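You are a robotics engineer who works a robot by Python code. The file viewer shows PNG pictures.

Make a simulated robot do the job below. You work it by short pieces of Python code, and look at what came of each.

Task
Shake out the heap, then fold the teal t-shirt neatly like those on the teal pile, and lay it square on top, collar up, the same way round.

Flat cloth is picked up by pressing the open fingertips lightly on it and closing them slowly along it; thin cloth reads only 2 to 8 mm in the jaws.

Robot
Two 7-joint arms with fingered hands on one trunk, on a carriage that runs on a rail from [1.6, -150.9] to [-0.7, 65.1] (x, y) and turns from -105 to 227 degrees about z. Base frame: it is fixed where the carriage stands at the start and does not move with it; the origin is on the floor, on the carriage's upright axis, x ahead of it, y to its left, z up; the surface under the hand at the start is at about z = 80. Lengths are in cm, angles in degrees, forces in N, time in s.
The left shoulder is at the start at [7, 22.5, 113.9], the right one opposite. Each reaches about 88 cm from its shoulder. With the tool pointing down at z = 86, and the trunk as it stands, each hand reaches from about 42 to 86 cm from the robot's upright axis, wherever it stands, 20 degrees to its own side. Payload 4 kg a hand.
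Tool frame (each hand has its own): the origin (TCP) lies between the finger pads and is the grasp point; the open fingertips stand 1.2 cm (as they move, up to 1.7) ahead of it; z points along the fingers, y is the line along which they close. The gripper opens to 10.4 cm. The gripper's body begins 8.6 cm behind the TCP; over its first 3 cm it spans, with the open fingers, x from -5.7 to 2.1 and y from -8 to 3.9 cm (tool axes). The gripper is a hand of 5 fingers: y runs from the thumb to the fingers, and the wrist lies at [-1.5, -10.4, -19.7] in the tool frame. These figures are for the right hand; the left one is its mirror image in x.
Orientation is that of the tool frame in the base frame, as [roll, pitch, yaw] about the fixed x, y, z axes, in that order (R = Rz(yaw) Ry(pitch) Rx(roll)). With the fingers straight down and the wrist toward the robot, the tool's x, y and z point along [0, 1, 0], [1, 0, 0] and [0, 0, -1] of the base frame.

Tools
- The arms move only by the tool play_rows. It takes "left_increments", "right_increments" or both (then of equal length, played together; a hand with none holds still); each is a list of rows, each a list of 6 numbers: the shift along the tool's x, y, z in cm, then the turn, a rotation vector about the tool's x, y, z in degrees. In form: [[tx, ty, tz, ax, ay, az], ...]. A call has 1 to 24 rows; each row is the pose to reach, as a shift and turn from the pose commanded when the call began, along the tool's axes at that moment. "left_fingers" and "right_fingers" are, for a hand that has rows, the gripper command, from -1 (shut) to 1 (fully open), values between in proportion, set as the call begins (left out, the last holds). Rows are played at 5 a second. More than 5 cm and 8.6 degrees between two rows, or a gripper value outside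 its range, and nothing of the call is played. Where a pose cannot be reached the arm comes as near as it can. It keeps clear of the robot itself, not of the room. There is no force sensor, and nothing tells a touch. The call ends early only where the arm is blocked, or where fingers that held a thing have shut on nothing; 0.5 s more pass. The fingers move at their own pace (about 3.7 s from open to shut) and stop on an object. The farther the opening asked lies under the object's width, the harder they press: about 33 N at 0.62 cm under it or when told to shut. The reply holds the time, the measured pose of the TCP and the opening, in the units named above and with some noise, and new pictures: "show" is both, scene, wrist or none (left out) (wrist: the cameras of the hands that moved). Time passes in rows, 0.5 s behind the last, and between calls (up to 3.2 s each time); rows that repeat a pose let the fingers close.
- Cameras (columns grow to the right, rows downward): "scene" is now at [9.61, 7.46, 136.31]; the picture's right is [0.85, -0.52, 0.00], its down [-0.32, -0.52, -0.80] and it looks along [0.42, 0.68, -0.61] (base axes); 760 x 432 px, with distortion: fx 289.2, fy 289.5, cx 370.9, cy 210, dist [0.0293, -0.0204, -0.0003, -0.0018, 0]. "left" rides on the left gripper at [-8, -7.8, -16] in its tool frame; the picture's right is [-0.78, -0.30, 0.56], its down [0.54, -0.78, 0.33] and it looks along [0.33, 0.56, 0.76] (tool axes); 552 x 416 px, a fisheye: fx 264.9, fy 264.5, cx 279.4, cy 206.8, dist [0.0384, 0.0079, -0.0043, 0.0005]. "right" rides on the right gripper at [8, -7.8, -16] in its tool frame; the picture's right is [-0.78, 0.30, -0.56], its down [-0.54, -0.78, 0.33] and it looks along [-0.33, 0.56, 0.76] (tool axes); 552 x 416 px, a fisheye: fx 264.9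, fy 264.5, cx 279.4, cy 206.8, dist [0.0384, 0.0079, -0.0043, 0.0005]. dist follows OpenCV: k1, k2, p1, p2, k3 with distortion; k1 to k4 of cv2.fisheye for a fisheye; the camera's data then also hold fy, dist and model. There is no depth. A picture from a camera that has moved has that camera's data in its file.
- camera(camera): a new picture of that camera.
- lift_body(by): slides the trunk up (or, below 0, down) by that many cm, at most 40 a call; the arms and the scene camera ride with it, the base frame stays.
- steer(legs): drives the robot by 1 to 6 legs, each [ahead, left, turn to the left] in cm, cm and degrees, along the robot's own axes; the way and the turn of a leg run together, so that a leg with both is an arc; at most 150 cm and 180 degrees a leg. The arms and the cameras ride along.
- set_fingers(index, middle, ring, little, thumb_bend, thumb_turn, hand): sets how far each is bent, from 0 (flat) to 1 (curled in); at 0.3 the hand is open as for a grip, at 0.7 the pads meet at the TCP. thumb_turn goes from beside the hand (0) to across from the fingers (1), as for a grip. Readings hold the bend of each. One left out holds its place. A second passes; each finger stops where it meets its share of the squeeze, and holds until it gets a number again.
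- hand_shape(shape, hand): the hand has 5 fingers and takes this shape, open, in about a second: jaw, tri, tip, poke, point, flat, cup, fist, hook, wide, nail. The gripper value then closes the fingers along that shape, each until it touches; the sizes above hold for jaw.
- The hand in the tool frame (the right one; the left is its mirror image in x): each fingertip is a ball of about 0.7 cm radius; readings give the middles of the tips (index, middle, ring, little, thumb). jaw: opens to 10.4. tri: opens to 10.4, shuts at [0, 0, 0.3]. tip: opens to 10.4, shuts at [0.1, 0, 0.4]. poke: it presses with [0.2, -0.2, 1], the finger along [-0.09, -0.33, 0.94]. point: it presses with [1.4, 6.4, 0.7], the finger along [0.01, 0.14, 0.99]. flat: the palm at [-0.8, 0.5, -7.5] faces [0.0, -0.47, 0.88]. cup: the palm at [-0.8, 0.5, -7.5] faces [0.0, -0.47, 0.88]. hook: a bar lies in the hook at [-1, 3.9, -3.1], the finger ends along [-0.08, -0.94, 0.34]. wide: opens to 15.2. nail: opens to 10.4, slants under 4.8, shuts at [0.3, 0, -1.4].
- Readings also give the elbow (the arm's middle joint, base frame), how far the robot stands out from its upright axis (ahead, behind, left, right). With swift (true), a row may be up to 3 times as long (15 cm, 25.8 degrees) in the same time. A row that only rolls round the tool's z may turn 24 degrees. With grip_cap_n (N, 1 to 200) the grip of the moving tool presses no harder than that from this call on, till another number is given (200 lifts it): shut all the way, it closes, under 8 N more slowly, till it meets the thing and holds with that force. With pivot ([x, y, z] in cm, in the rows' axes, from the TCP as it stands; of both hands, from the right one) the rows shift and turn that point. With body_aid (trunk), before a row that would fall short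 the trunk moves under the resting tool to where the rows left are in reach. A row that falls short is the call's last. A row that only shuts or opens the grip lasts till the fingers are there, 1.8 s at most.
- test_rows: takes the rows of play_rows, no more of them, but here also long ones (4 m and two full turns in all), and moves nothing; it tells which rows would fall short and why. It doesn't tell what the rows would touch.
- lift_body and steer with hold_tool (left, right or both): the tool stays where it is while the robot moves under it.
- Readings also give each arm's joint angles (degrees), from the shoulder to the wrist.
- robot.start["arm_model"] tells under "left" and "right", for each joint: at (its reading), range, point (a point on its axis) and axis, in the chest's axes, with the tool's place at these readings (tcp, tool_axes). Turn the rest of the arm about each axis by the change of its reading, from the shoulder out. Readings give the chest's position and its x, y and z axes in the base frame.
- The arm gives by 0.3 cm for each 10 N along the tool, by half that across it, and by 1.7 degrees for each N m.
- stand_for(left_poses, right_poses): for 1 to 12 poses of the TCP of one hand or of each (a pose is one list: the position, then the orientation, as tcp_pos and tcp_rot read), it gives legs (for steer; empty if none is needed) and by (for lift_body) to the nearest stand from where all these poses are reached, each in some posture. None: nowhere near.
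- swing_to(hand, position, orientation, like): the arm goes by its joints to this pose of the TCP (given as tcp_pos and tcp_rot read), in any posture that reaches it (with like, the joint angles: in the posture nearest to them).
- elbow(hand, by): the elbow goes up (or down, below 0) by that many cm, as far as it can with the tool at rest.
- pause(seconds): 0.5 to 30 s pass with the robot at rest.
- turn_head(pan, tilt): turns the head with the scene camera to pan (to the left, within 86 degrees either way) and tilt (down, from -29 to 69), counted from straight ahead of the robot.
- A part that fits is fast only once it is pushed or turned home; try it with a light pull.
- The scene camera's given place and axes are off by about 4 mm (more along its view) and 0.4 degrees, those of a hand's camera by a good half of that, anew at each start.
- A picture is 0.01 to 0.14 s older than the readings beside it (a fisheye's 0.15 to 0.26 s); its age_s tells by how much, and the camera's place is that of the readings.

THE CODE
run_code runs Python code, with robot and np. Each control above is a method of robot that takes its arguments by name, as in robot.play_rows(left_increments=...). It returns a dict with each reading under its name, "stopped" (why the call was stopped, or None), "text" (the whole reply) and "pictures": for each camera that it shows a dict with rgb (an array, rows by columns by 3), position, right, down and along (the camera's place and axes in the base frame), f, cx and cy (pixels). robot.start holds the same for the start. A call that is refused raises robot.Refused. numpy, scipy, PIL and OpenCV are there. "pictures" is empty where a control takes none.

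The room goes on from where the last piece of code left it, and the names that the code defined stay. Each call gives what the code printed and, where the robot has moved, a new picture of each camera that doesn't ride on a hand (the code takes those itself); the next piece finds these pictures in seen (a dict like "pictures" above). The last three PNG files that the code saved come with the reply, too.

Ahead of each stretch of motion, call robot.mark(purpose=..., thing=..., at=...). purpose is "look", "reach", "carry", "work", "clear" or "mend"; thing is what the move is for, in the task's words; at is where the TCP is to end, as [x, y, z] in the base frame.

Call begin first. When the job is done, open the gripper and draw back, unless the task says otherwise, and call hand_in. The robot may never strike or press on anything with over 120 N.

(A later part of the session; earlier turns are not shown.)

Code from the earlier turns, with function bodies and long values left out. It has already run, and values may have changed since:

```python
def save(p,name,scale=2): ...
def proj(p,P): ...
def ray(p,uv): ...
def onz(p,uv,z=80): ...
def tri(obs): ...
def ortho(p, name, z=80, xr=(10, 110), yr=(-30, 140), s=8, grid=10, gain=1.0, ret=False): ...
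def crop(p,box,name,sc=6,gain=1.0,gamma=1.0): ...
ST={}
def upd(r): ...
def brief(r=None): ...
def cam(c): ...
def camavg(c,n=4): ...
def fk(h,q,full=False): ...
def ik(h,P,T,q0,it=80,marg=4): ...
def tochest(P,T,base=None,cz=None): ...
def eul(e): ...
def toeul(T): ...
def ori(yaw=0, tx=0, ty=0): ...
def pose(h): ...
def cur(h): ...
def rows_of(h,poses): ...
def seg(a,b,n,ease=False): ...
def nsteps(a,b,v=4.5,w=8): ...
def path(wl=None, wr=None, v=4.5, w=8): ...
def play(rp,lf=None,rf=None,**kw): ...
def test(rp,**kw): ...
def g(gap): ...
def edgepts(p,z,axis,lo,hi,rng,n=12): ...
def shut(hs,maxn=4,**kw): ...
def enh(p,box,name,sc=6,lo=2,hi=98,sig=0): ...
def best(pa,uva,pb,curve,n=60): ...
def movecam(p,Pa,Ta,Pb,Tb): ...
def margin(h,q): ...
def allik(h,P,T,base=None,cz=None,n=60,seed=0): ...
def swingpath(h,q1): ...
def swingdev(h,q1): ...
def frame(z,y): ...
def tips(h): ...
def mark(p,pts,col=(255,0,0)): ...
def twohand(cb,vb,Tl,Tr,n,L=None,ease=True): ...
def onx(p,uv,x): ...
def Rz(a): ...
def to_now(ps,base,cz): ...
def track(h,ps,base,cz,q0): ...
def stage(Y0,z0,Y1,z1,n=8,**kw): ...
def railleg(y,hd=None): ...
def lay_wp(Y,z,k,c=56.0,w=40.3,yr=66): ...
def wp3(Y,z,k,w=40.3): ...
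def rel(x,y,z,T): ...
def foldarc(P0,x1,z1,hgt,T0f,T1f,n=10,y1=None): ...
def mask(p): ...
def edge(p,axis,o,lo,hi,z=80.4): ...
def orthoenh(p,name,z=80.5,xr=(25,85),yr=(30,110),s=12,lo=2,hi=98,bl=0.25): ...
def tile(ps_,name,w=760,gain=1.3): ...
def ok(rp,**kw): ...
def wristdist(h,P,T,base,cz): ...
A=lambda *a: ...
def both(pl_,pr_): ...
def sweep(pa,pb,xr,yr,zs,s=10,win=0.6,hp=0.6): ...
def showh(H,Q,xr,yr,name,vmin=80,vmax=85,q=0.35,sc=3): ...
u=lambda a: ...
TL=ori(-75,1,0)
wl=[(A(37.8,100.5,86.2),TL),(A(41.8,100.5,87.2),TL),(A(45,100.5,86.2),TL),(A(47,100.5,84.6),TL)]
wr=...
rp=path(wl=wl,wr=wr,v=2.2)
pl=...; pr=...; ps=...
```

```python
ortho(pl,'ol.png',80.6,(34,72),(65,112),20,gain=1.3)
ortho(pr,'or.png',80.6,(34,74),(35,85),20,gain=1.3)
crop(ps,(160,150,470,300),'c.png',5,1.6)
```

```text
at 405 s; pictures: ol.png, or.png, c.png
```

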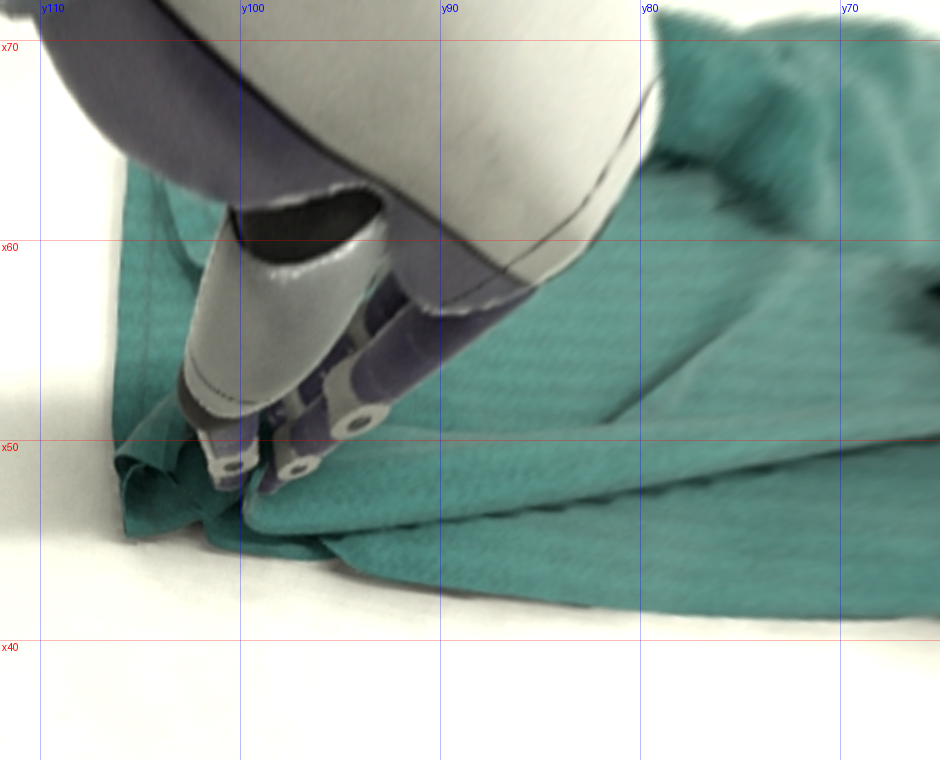

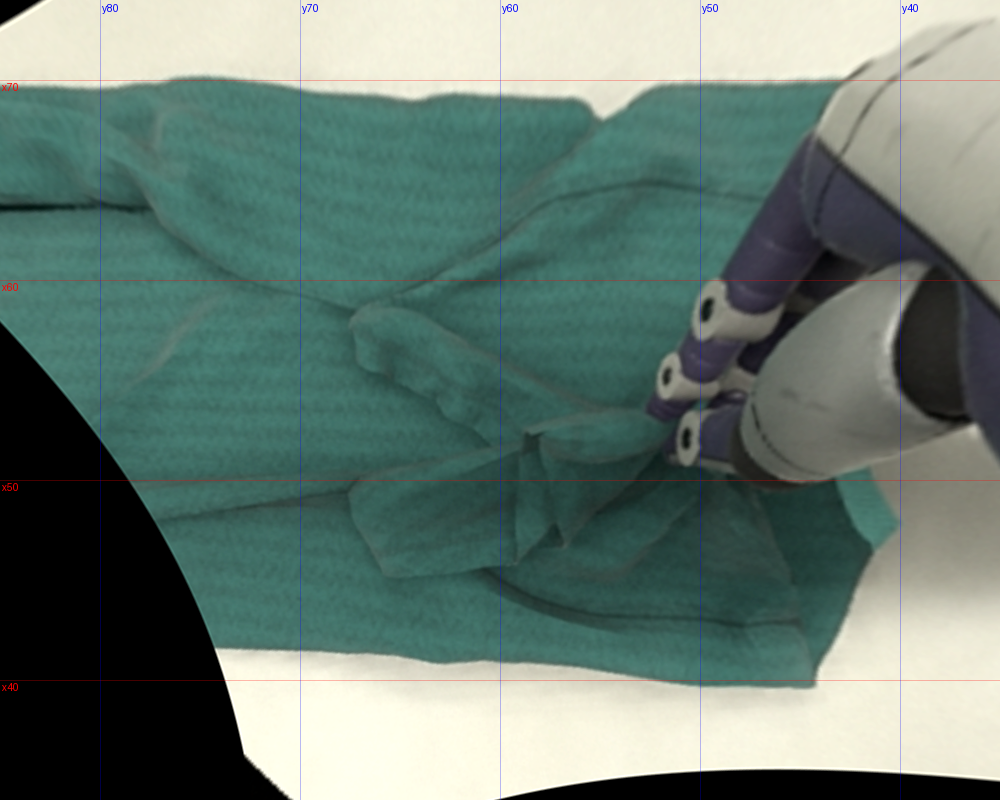

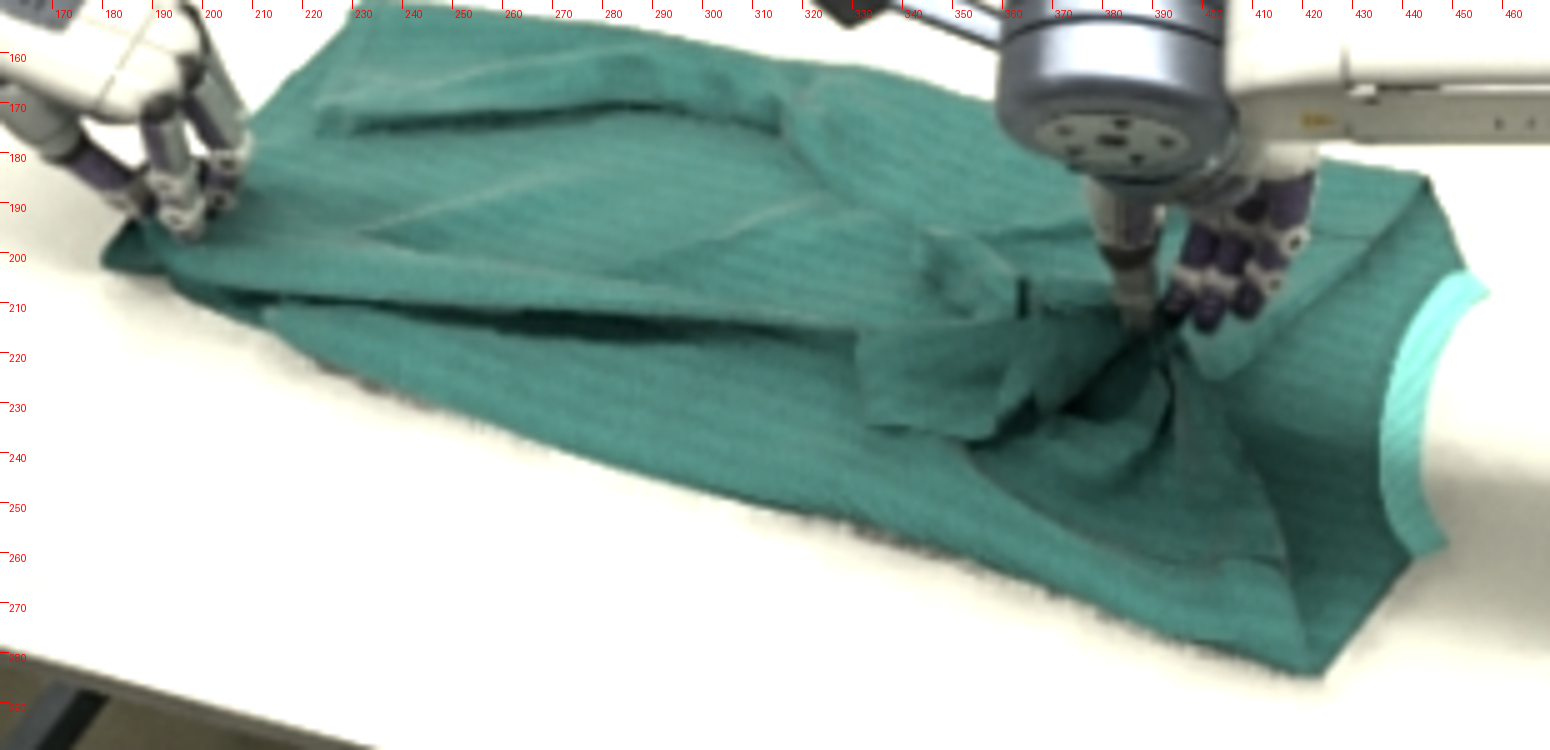

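```python
pr=camavg('right',5); ps=camavg('scene',5); pl=camavg('left',5)
crop(pr,(80,190,310,340),'c1.png',6,1.5)
crop(ps,(320,185,430,270),'c2.png',11,2.0)
crop(pl,(170,0,330,90),'c3.png',7,1.3)
```

```text
at 405 s; pictures: c1.png, c2.png, c3.png
```

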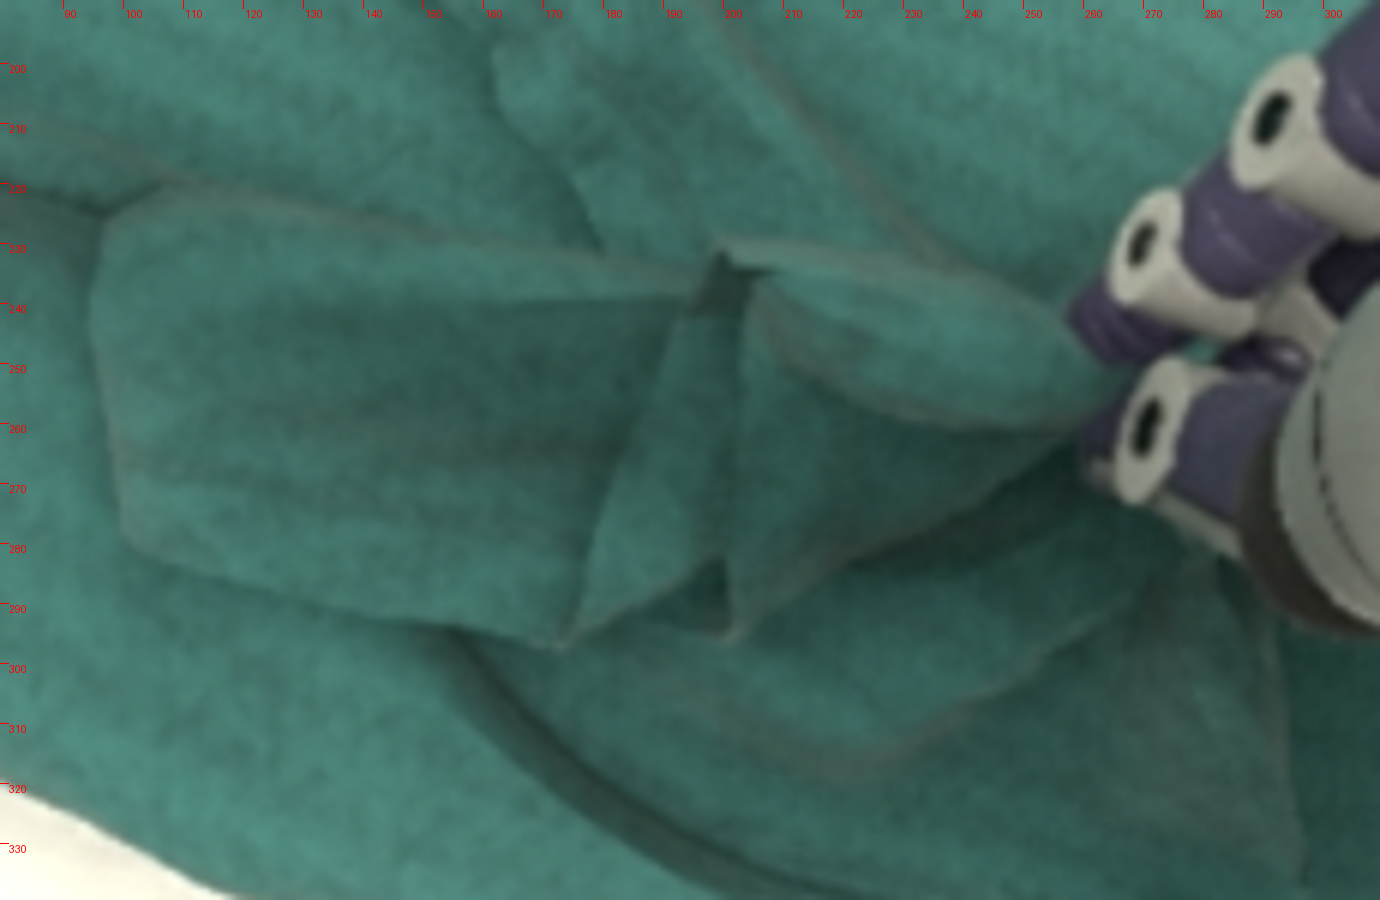

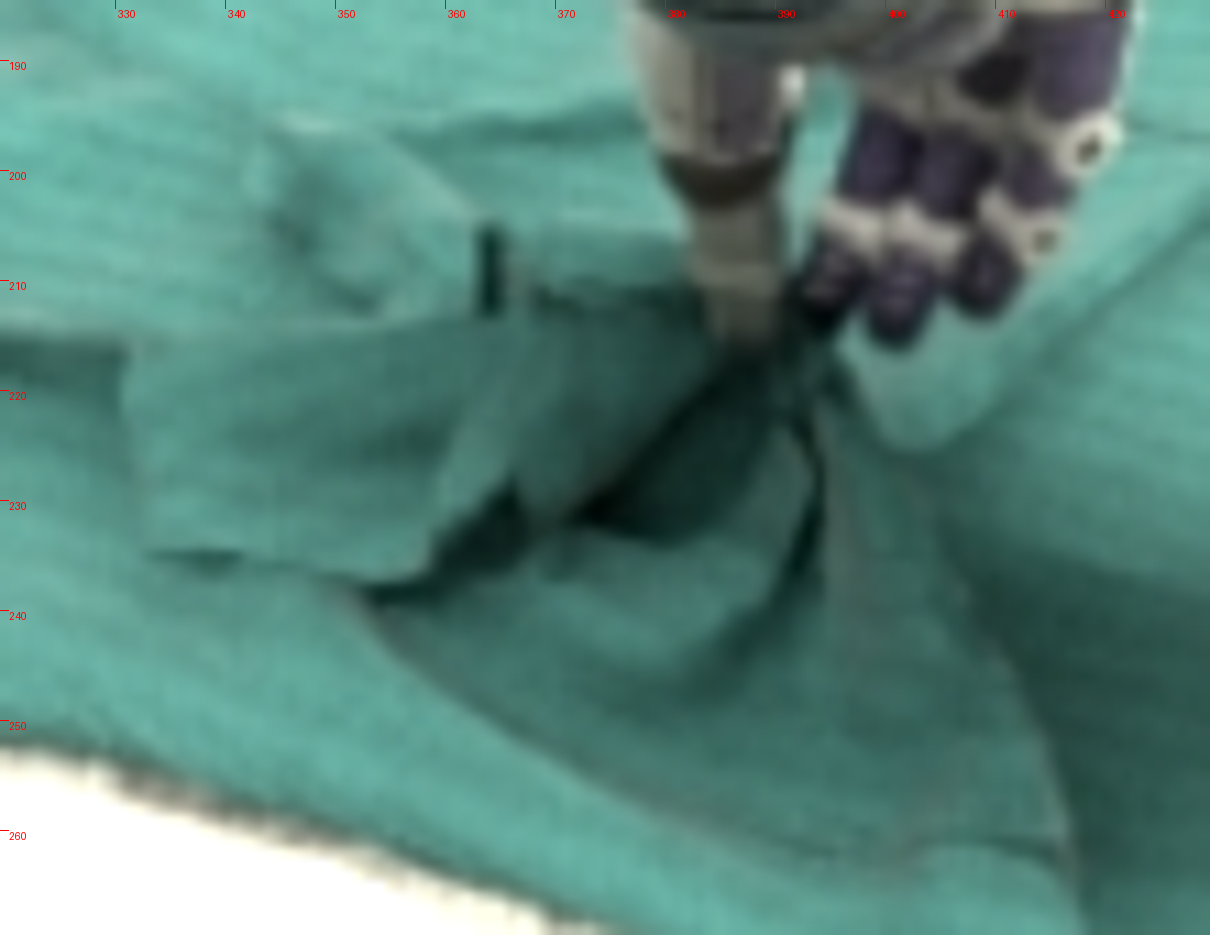

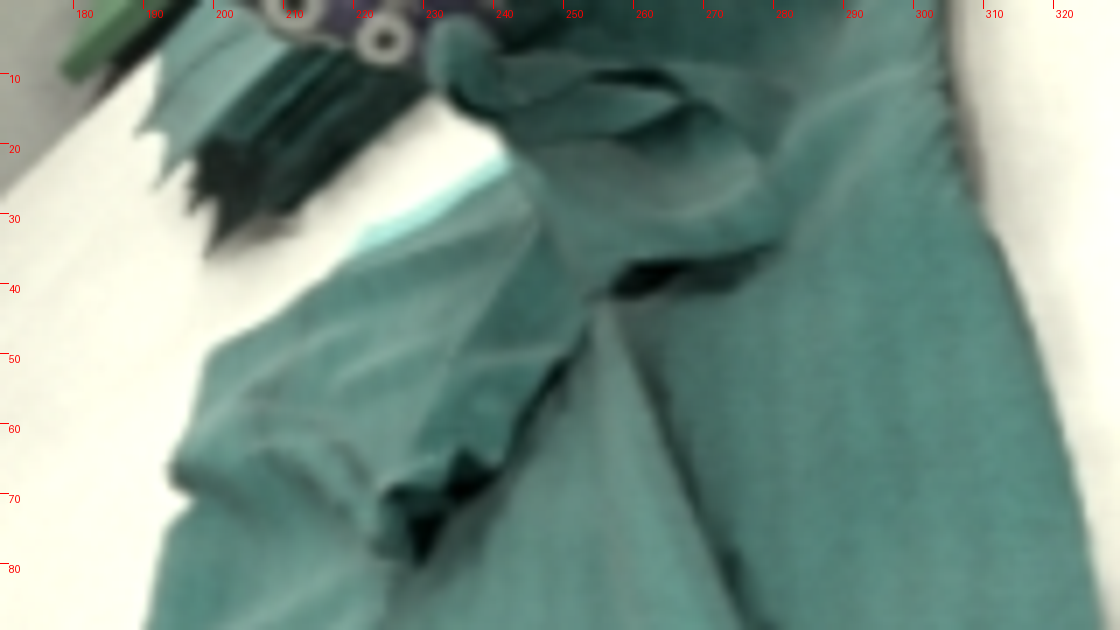

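```python
F={'armpit':((97,225),(331,216.5),(255,41)),'lowcorner':((100.5,279),(333,234.5),(280,34)),'k1':((173,297),(358,237),None),'k2':((199,229),(364,205),None),'k3':((201,296),(368,233),None),'seam':((155,295),(352,238.5),None),'shoulder':((296,335),(416,261),None)}
for k,(a,b,c) in F.items():
    obs=[(pr,a),(ps,b)]+([(pl,c)] if c else [])
    X,r=tri(obs); print(k,X.round(1),r, proj(pl,X).round(0))
```

```text
armpit [48.8 67.  84.3] [0.27 0.41 0.22] [256.  42.]
lowcorner [45.3 65.5 82.4] [0.12 0.24 0.18] [281.  34.]
k1 [45.9 59.7 82.6] [0.17 0.17] [275.  21.]
k2 [51.1 60.  87.2] [0.02 0.02] [235.  20.]
k3 [46.6 57.7 83.7] [0.12 0.12] [267.  15.]
seam [45.6 61.1 81.8] [0.12 0.12] [280.  26.]
shoulder [44.7 46.3 81.1] [0.54 0.54] [280.   0.]
at 405 s; pictures: none, as the robot has not moved
```

```python
robot.mark(purpose='mend',thing='pleated hem end of the near flap',at=[36.5,100,82.7])
wl=[(A(42,100.3,84.4),TL),(A(36.6,100.0,82.7),TL)]
wr=[(A(48.5,54.8,89.6),ori(-8,-7,0)),(A(45.5,55.3,90.6),ori(-5,-6,0))]
rp=path(wl=wl,wr=wr,v=2.0)
print(ok(rp),len(rp['left']))
play(rp)
pl=camavg('left',2); ortho(pl,'ol.png',80.6,(28,72),(65,112),16,gain=1.1)
pr=camavg('right',3); ps=camavg('scene',3)
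crop(ps,(130,140,470,320),'c.png',4,1.5); tile([pl,pr],'h.png'); brief()
```

```text
(True, 'every row is in reach') 6
t 406.5 stopped None base [-0.31, 44.11, 10.0] chest [-0.42, 44.43, 113.89]
  left [36.59, 99.94, 82.79] [179.1, -0.1, 15.2] gap 0.0 q [28.7, 68.8, -25.5, 74.1, 108.7, -90.1, -90.9] elb [5.0, 100.1, 103.3]
  right [45.46, 55.22, 90.58] [-173.9, 0.1, 85.1] gap 0.0 q [92.8, 13.2, -97.2, 110.3, -118.3, 94.9, -67.7] elb [44.4, 23.5, 115.3]
at 407 s; pictures: scene, ol.png, c.png, h.png
```

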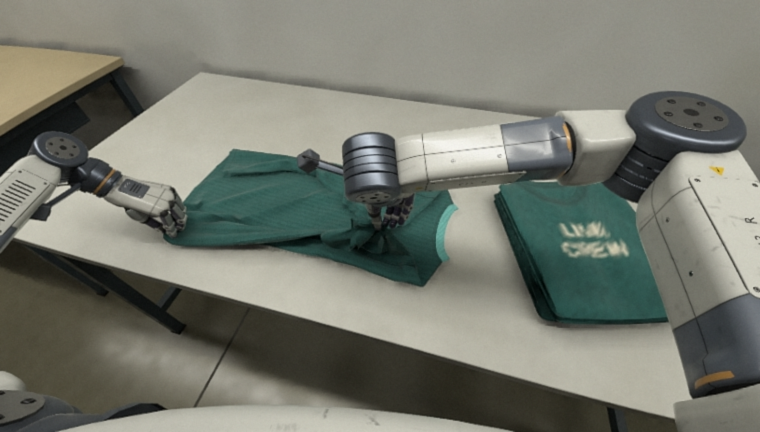

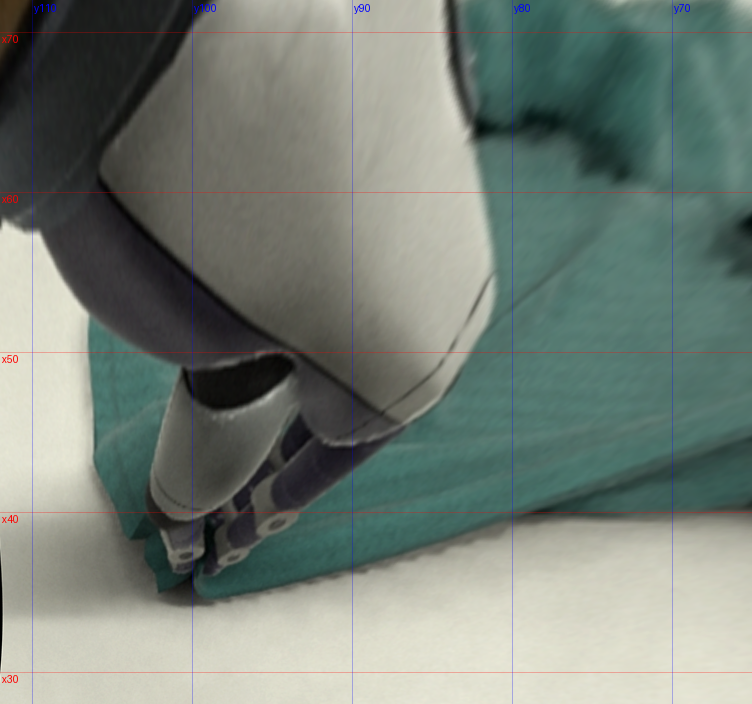

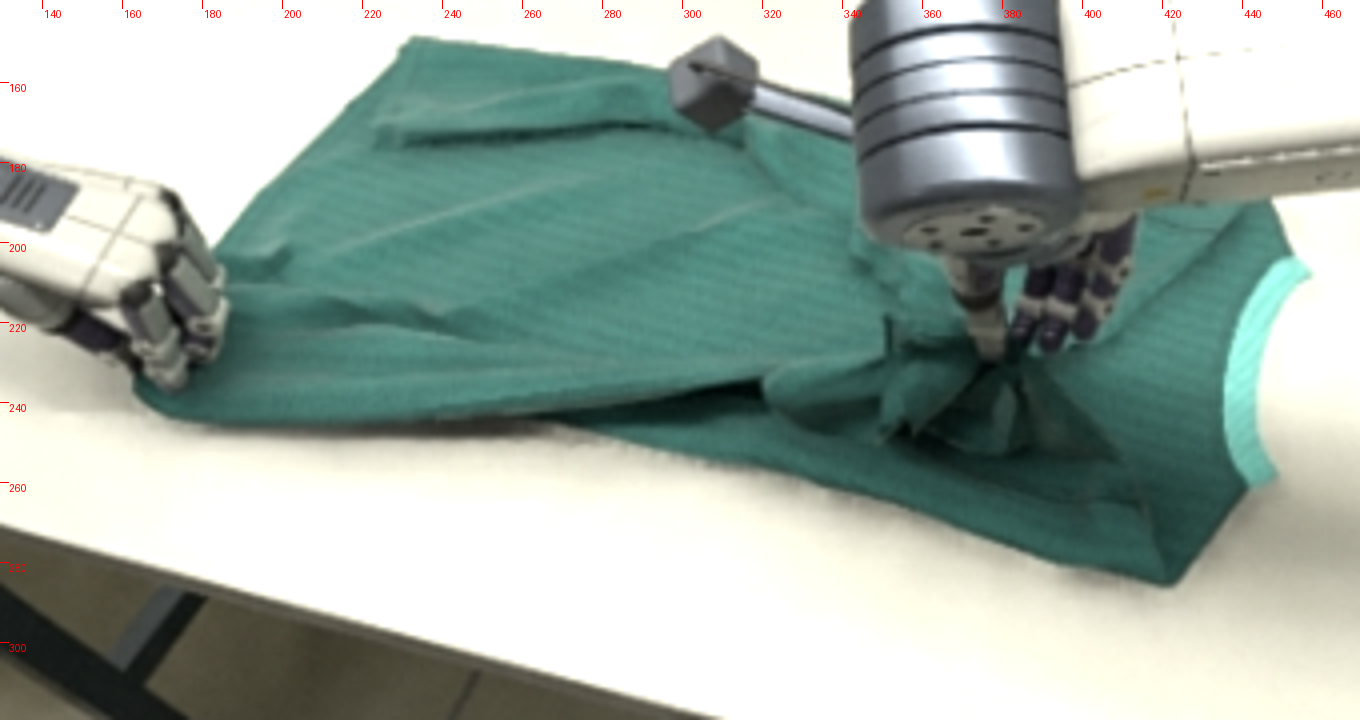

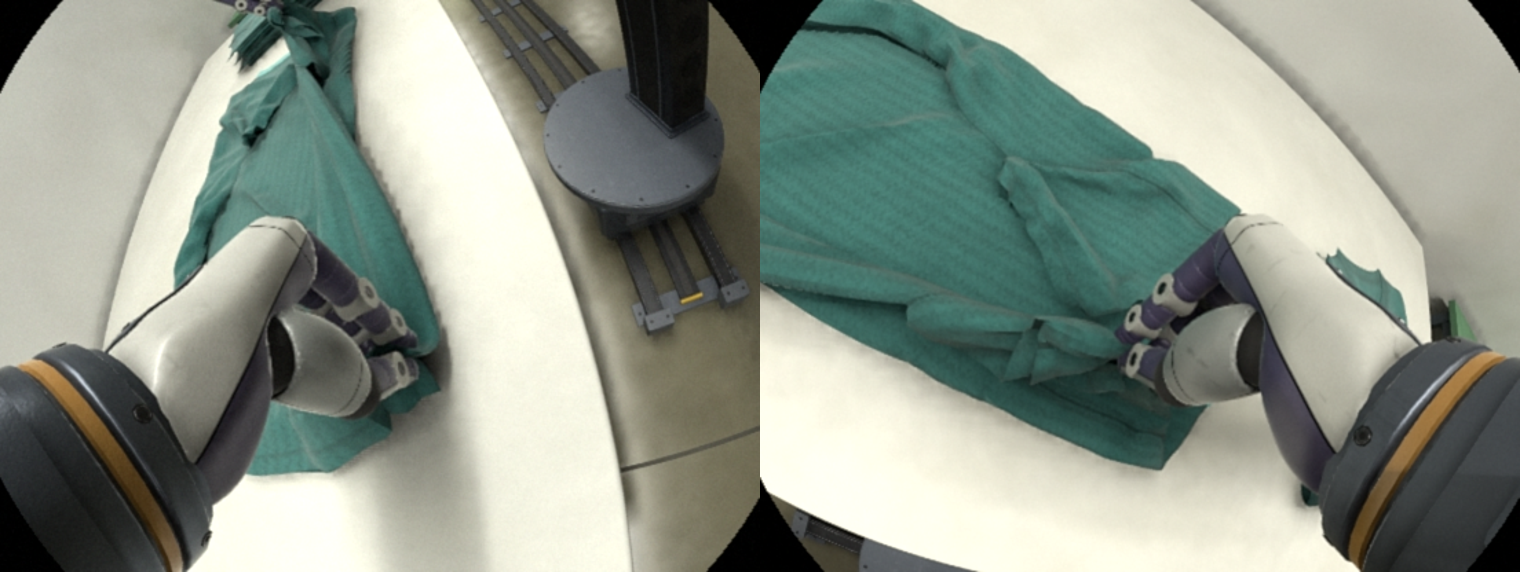

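```python
rp=path(wl=[(A(35.4,99.9,82.4),TL)],v=1.5); play(rp)
robot.mark(purpose='clear',thing='hem corner of the teal t-shirt',at=[35.5,100,87])
rp={'left':seg(cur('left'),(A(35.1,100.8,82.6),TL),3)+seg((A(35.1,100.8,82.6),TL),(A(35.5,100.2,87),ori(-70,1,0)),3)}
play(rp,lf=g(4.2)); brief()
pl=camavg('left',3); pr=camavg('right',4); ps=camavg('scene',4)
crop(ps,(130,140,470,320),'c.png',4,1.5); tile([pl,pr],'h.png'); crop(pr,(70,180,310,330),'c1.png',5,1.5)
```

```text
t 409.4 stopped None base [-0.31, 44.11, 10.0] chest [-0.43, 44.45, 113.89]
  left [35.5, 100.14, 87.0] [179.2, 0.0, 20.0] gap 4.24 q [25.4, 74.8, -21.7, 79.8, 113.3, -88.0, -84.3] elb [2.7, 100.9, 106.0]
  right [45.49, 55.22, 90.58] [-173.8, 0.2, 85.0] gap 0.0 q [92.8, 13.2, -97.2, 110.2, -118.2, 94.8, -67.8] elb [44.4, 23.5, 115.3]
at 409 s; pictures: scene, c.png, h.png, c1.png
```

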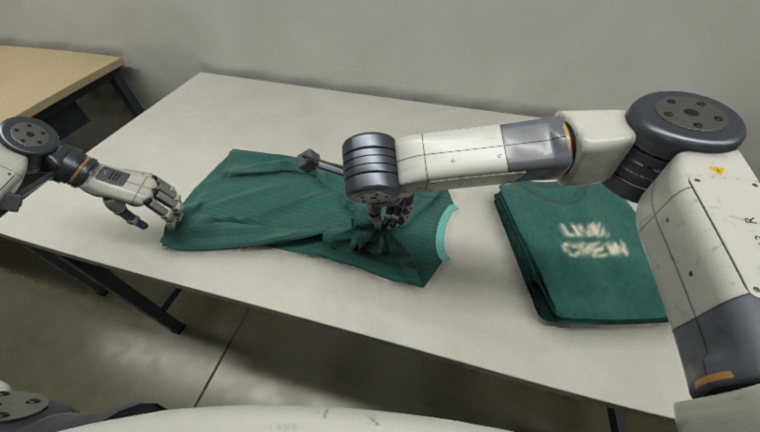

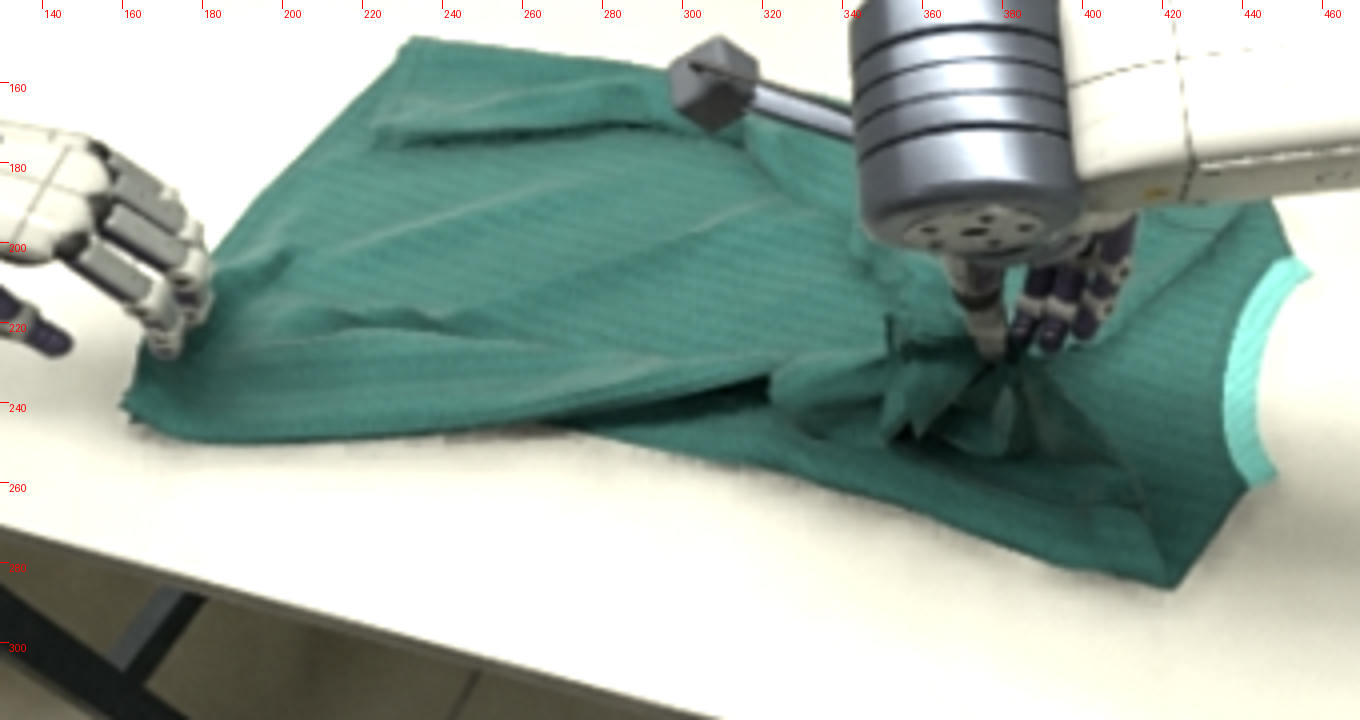

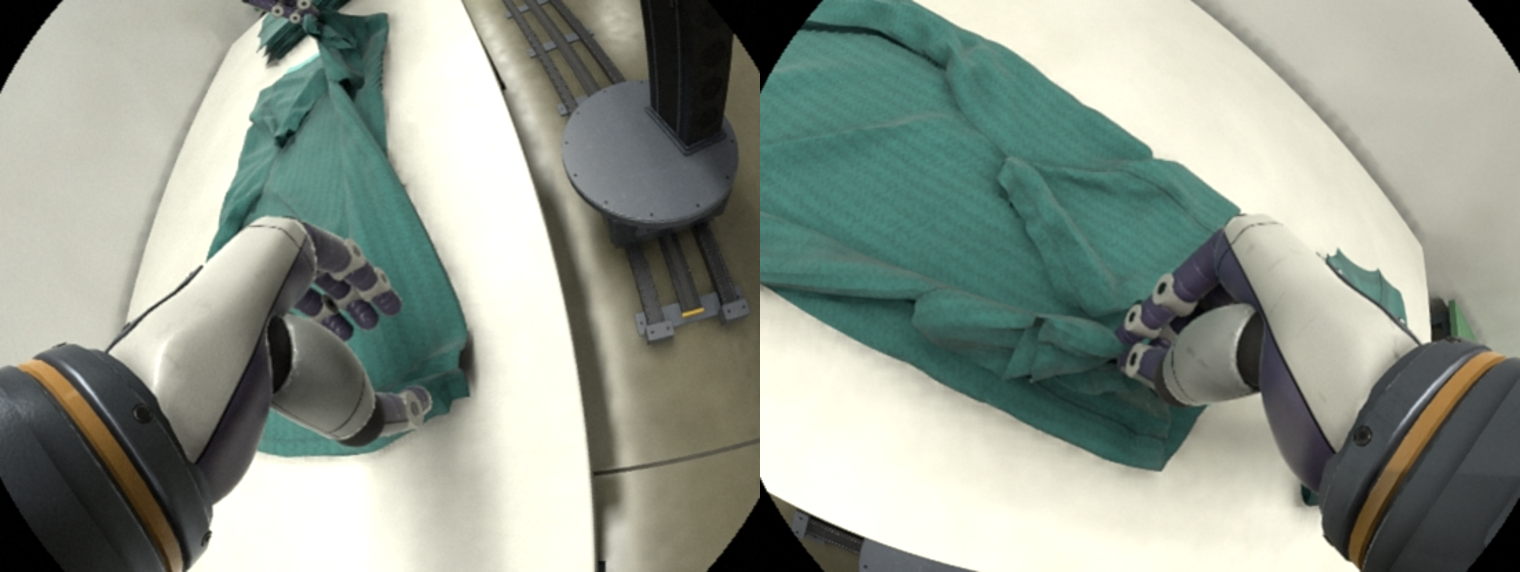

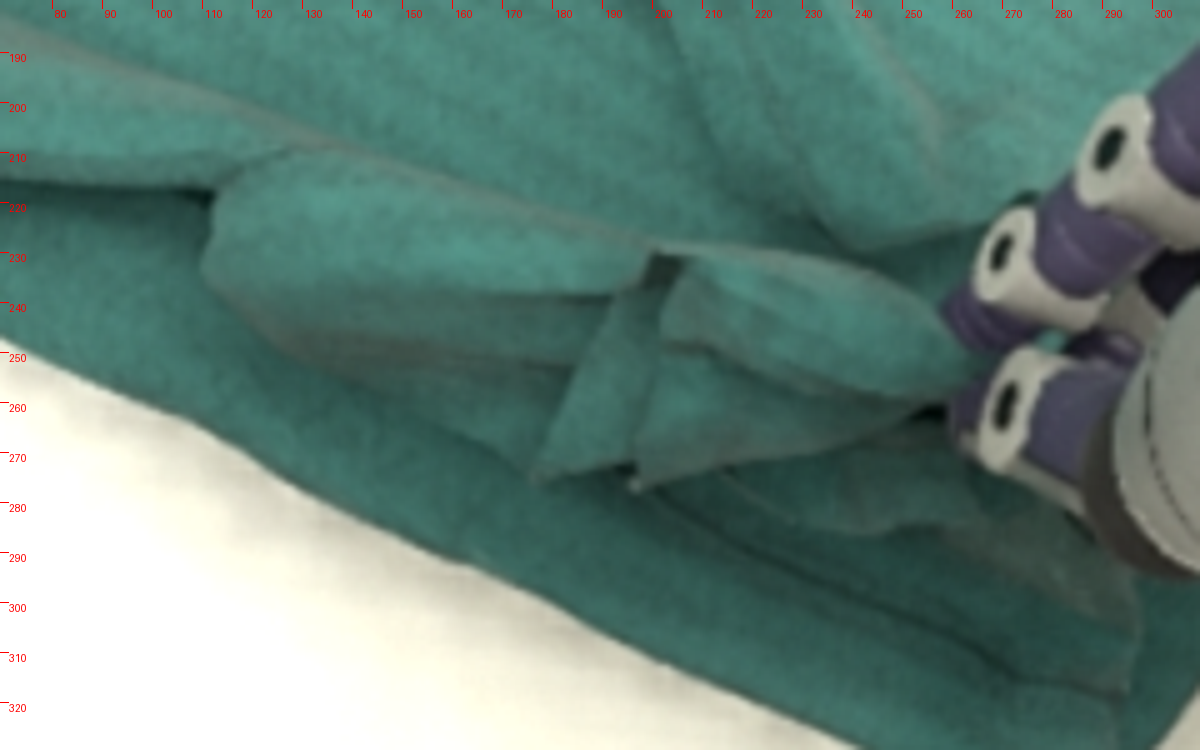

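```python
pl=camavg('left',5)
crop(pl,(240,200,380,340),'c1.png',7,1.4)
crop(ps,(140,195,240,265),'c2.png',11,1.8)
ortho(pl,'ol.png',80.6,(28,52),(80,112),30,gain=1.3)
```

```text
at 409 s; pictures: c1.png, c2.png, ol.png
```

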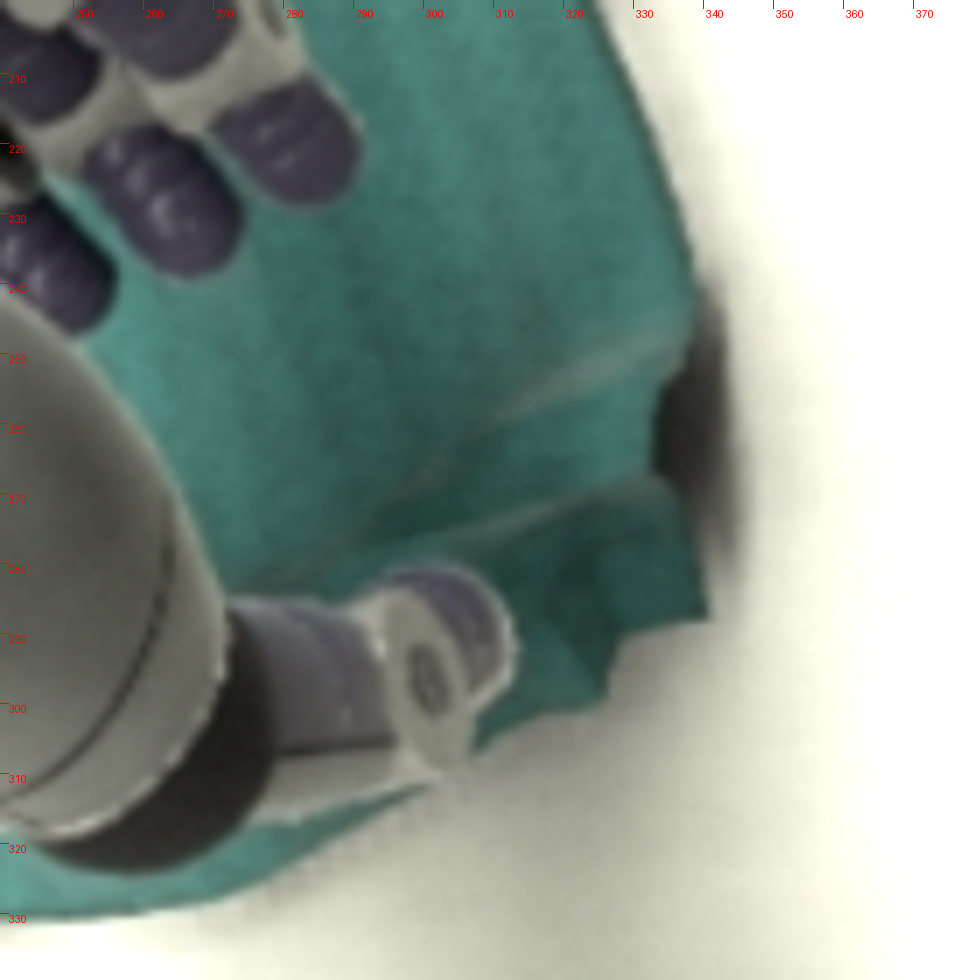

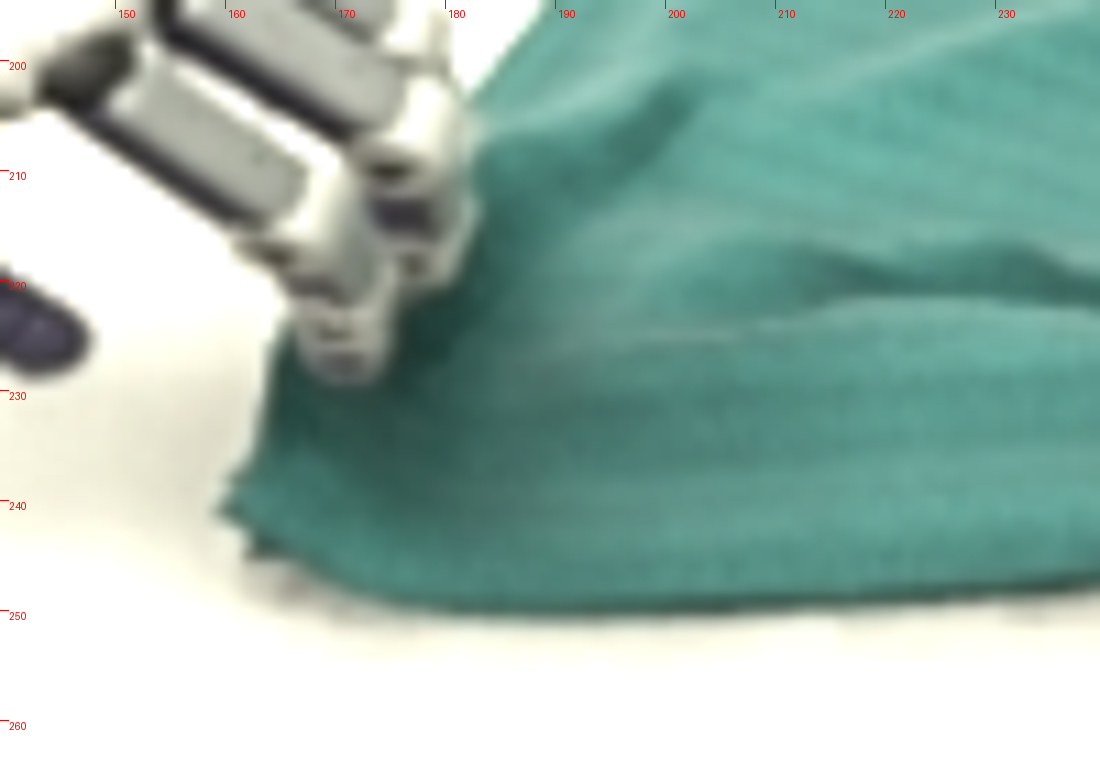

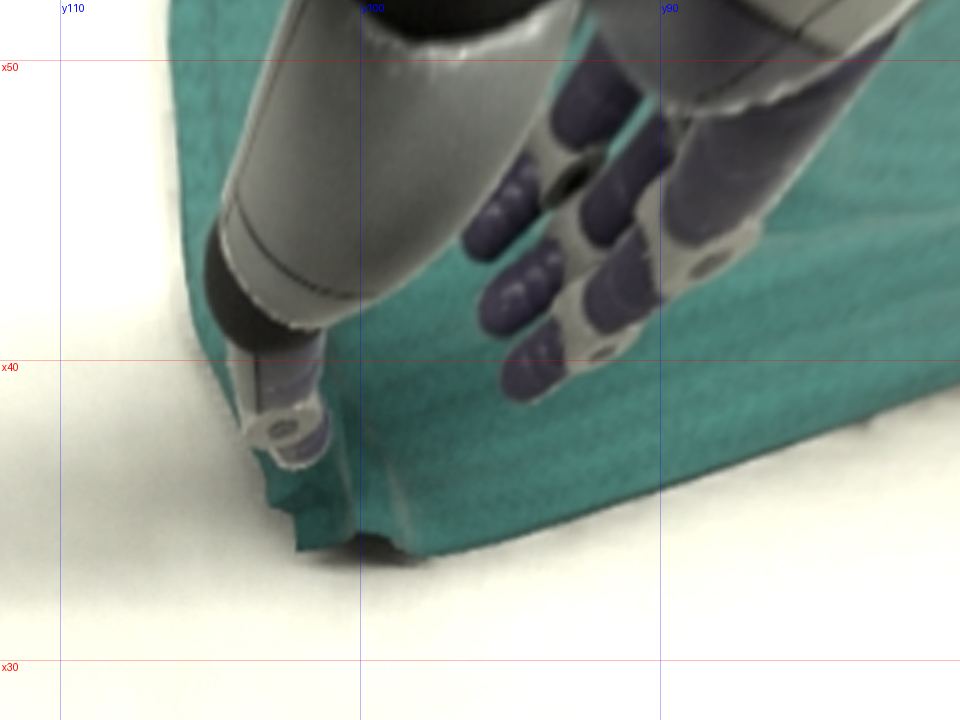

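```python
for k,(a,b) in {'archtop':((333,267),(159.5,241)),'corner':((340.5,288),(162,245)),'k':((338,247),(168,246.5))}.items():
    X,r=tri([(pl,a),(ps,b)]); print(k,X.round(2),r)
for uv in [(338,240),(340.5,288),(344,265),(333,267),(333,256)]:
    print(uv,[onz(pl,uv,z).round(1).tolist() for z in (80.2,81,82)])
TG=ori(0,35,0)
def tcp_for_thumb(th,T,gap): return np.array(th,float)-T@np.array([0,-(gap/2+0.8),0.3])
W=[(tcp_for_thumb((31.3,100.3,84),TG,3.2),TG),(tcp_for_thumb((31.8,100.3,80.8),TG,3.2),TG),(tcp_for_thumb((34.6,100.3,80.8),TG,3.2),TG)]
print([w[0].round(2) for w in W])
rp=path(wl=W+[(A(37.5,100.8,85.5),ori(0,20,0)),(A(42,101.5,87),ori(0,5,0)),(A(49,102.2,83),ori(0,-15,0))]); print(ok(rp),len(rp['left']))
for t in track('left',rp['left'][::3]+[rp['left'][-1]],ST['robot x, y, heading'],113.9,ST['left_joint angles']): print(t)
```

```text
archtop [ 33.59 100.49  82.18] [0.01 0.01]
corner [ 34.04 102.    79.43] [0.06 0.06]
k [33.27 98.59 81.35] [0.04 0.04]
(338, 240) [[33.7, 97.6, 80.2], [33.4, 97.8, 81.0], [33.0, 98.2, 82.0]]
(340.5, 288) [[33.8, 102.1, 80.2], [33.5, 102.2, 81.0], [33.1, 102.3, 82.0]]
(344, 265) [[33.3, 100.0, 80.2], [33.0, 100.2, 81.0], [32.7, 100.4, 82.0]]
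(333, 267) [[34.4, 100.1, 80.2], [34.1, 100.2, 81.0], [33.7, 100.5, 82.0]]
(333, 256) [[34.3, 99.0, 80.2], [34.0, 99.2, 81.0], [33.6, 99.5, 82.0]]
[array([ 33.09, 100.3 ,  85.62]), array([ 33.59, 100.3 ,  82.42]), array([ 36.39, 100.3 ,  82.42])]
(True, 'every row is in reach') 19
(np.float64(0.0), 36, [14, 79, -16, 82, 120, -79, -84], [11.0, 56.0, -6.0], [42.0, 61.0, -8.0])
(np.float64(0.0), 7, [35, 97, -61, 92, 156, -46, -97], [6.0, 56.0, 3.0], [35.0, 61.0, -11.0])
(np.float64(0.0), 15, [104, 108, -125, 102, 149, -30, -86], [-2.0, 55.0, -3.0], [28.0, 59.0, -14.0])
(np.float64(0.0), 9, [120, 123, -137, 112, 132, -12, -69], [-8.0, 52.0, -10.0], [23.0, 54.0, -18.0])
(np.float64(0.0), 11, [110, 107, -136, 109, 123, -4, -49], [-1.0, 55.0, -4.0], [29.0, 54.0, -17.0])
(np.float64(0.0), 43, [74, 90, -88, 100, 87, -34, 1], [9.0, 56.0, -1.0], [40.0, 53.0, -8.0])
(np.float64(0.0), 55, [74, 66, -82, 72, 87, -59, -4], [22.0, 53.0, -4.0], [54.0, 51.0, -9.0])
(np.float64(0.0), 54, [71, 65, -79, 72, 86, -60, -4], [22.0, 53.0, -5.0], [54.0, 51.0, -9.0])
at 409 s; pictures: scene
```

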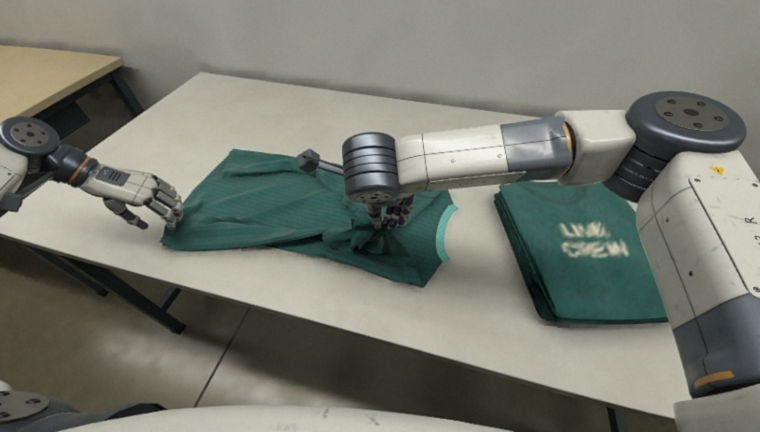

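```python
robot.mark(purpose='reach',thing='side edge at the near hem corner',at=[36.6,100.1,82.3])
TG=ori(0,30,0)
W=[(tcp_for_thumb((31.3,100.1,83.6),TG,3.4),TG),(tcp_for_thumb((32.0,100.1,80.95),TG,3.4),TG)]
rp=path(wl=W,v=[3,1.5],w=8); print(ok(rp),len(rp['left']))
play(rp,lf=g(3.4)); brief(); print(tips('left').round(2))
pl=camavg('left',3); crop(pl,(200,170,380,350),'c1.png',5,1.3)
```

```text
(True, 'every row is in reach') 12
t 412.5 stopped None base [-0.31, 44.11, 10.0] chest [-0.44, 44.43, 113.84]
  left [34.01, 100.07, 82.49] [150.0, -0.3, 90.1] gap 3.15 q [113.3, 114.3, -140.2, 110.6, 155.1, -4.6, -87.6] elb [-13.8, 96.9, 107.4]
  right [45.47, 55.23, 90.58] [-173.8, 0.2, 85.0] gap 0.0 q [92.8, 13.1, -97.2, 110.2, -118.2, 94.9, -67.8] elb [44.4, 23.5, 115.2]
[[ 36.23  99.52  83.38]
 [ 36.3  101.19  83.35]
 [ 36.15 102.74  83.8 ]
 [ 35.7  104.39  85.02]
 [ 32.11 100.06  80.98]]
at 413 s; pictures: scene, c1.png
```

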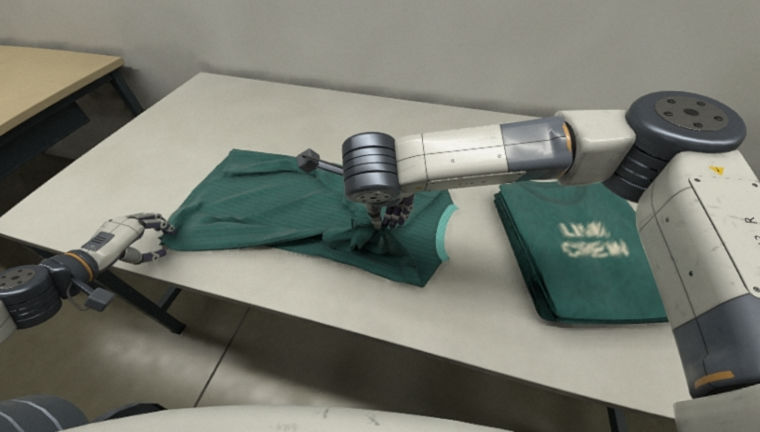

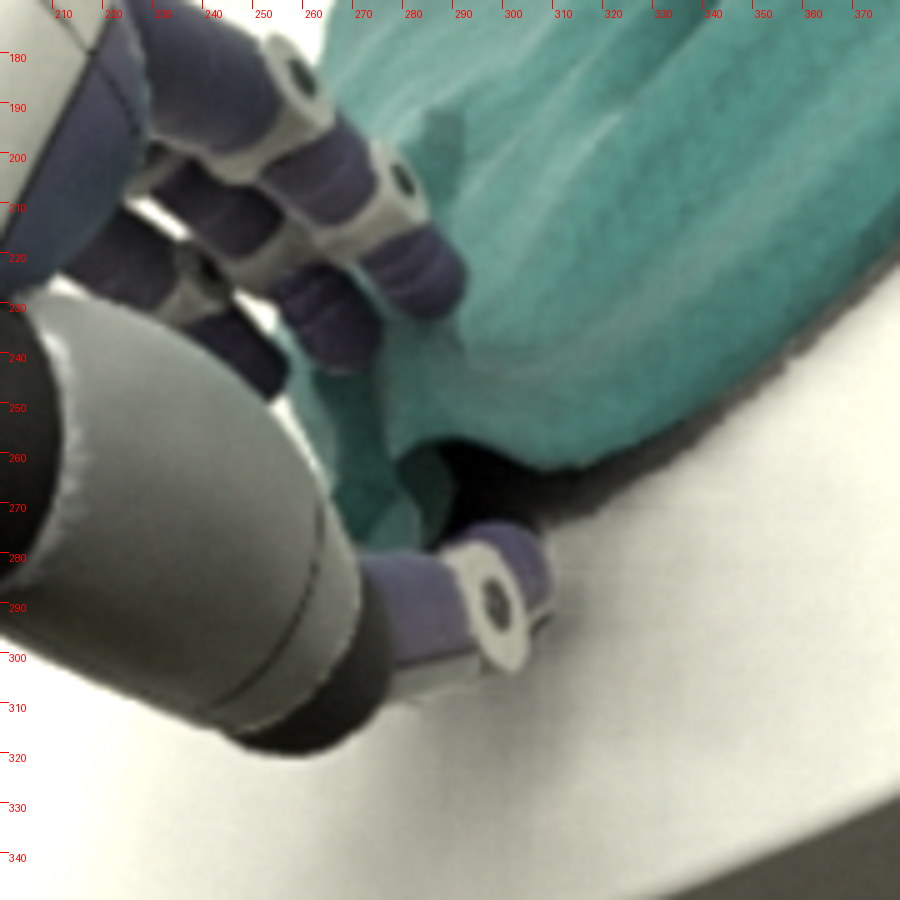

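```python
P,T=cur('left')
rp=path(wl=[(P+A(2.3,-0.3,-0.1),T)],v=1.0); play(rp)
pl=camavg('left',2); crop(pl,(200,170,380,350),'c1.png',4,1.3)
shut(['left']); brief(); print(tips('left').round(2))
pl=camavg('left',3); crop(pl,(200,170,380,350),'c2.png',4,1.3)
```

```text
left gap 0.0 [0.7, 0.71, 0.72, 0.72, 0.71, 1.0] [[-0.67, 0.26, 0.36], [1.17, 0.13, 0.45], [2.72, 0.01, -0.05], [4.13, 0.07, -1.18], [0.11, -0.94, 0.27]]
t 416.2 stopped None base [-0.31, 44.11, 10.0] chest [-0.42, 44.45, 113.84]
  left [36.27, 99.78, 82.39] [150.1, -0.3, 90.1] gap 0.0 q [117.6, 110.7, -144.5, 109.5, 155.4, -2.1, -86.3] elb [-11.7, 98.0, 107.3]
  right [45.49, 55.25, 90.58] [-173.8, 0.2, 85.0] gap 0.0 q [92.8, 13.2, -97.2, 110.2, -118.2, 94.9, -67.8] elb [44.4, 23.5, 115.2]
[[ 36.68  99.11  82.2 ]
 [ 36.6  100.95  82.07]
 [ 36.25 102.5   82.45]
 [ 35.74 103.9   83.47]
 [ 35.59  99.89  81.69]]
at 416 s; pictures: scene, c1.png, c2.png
```

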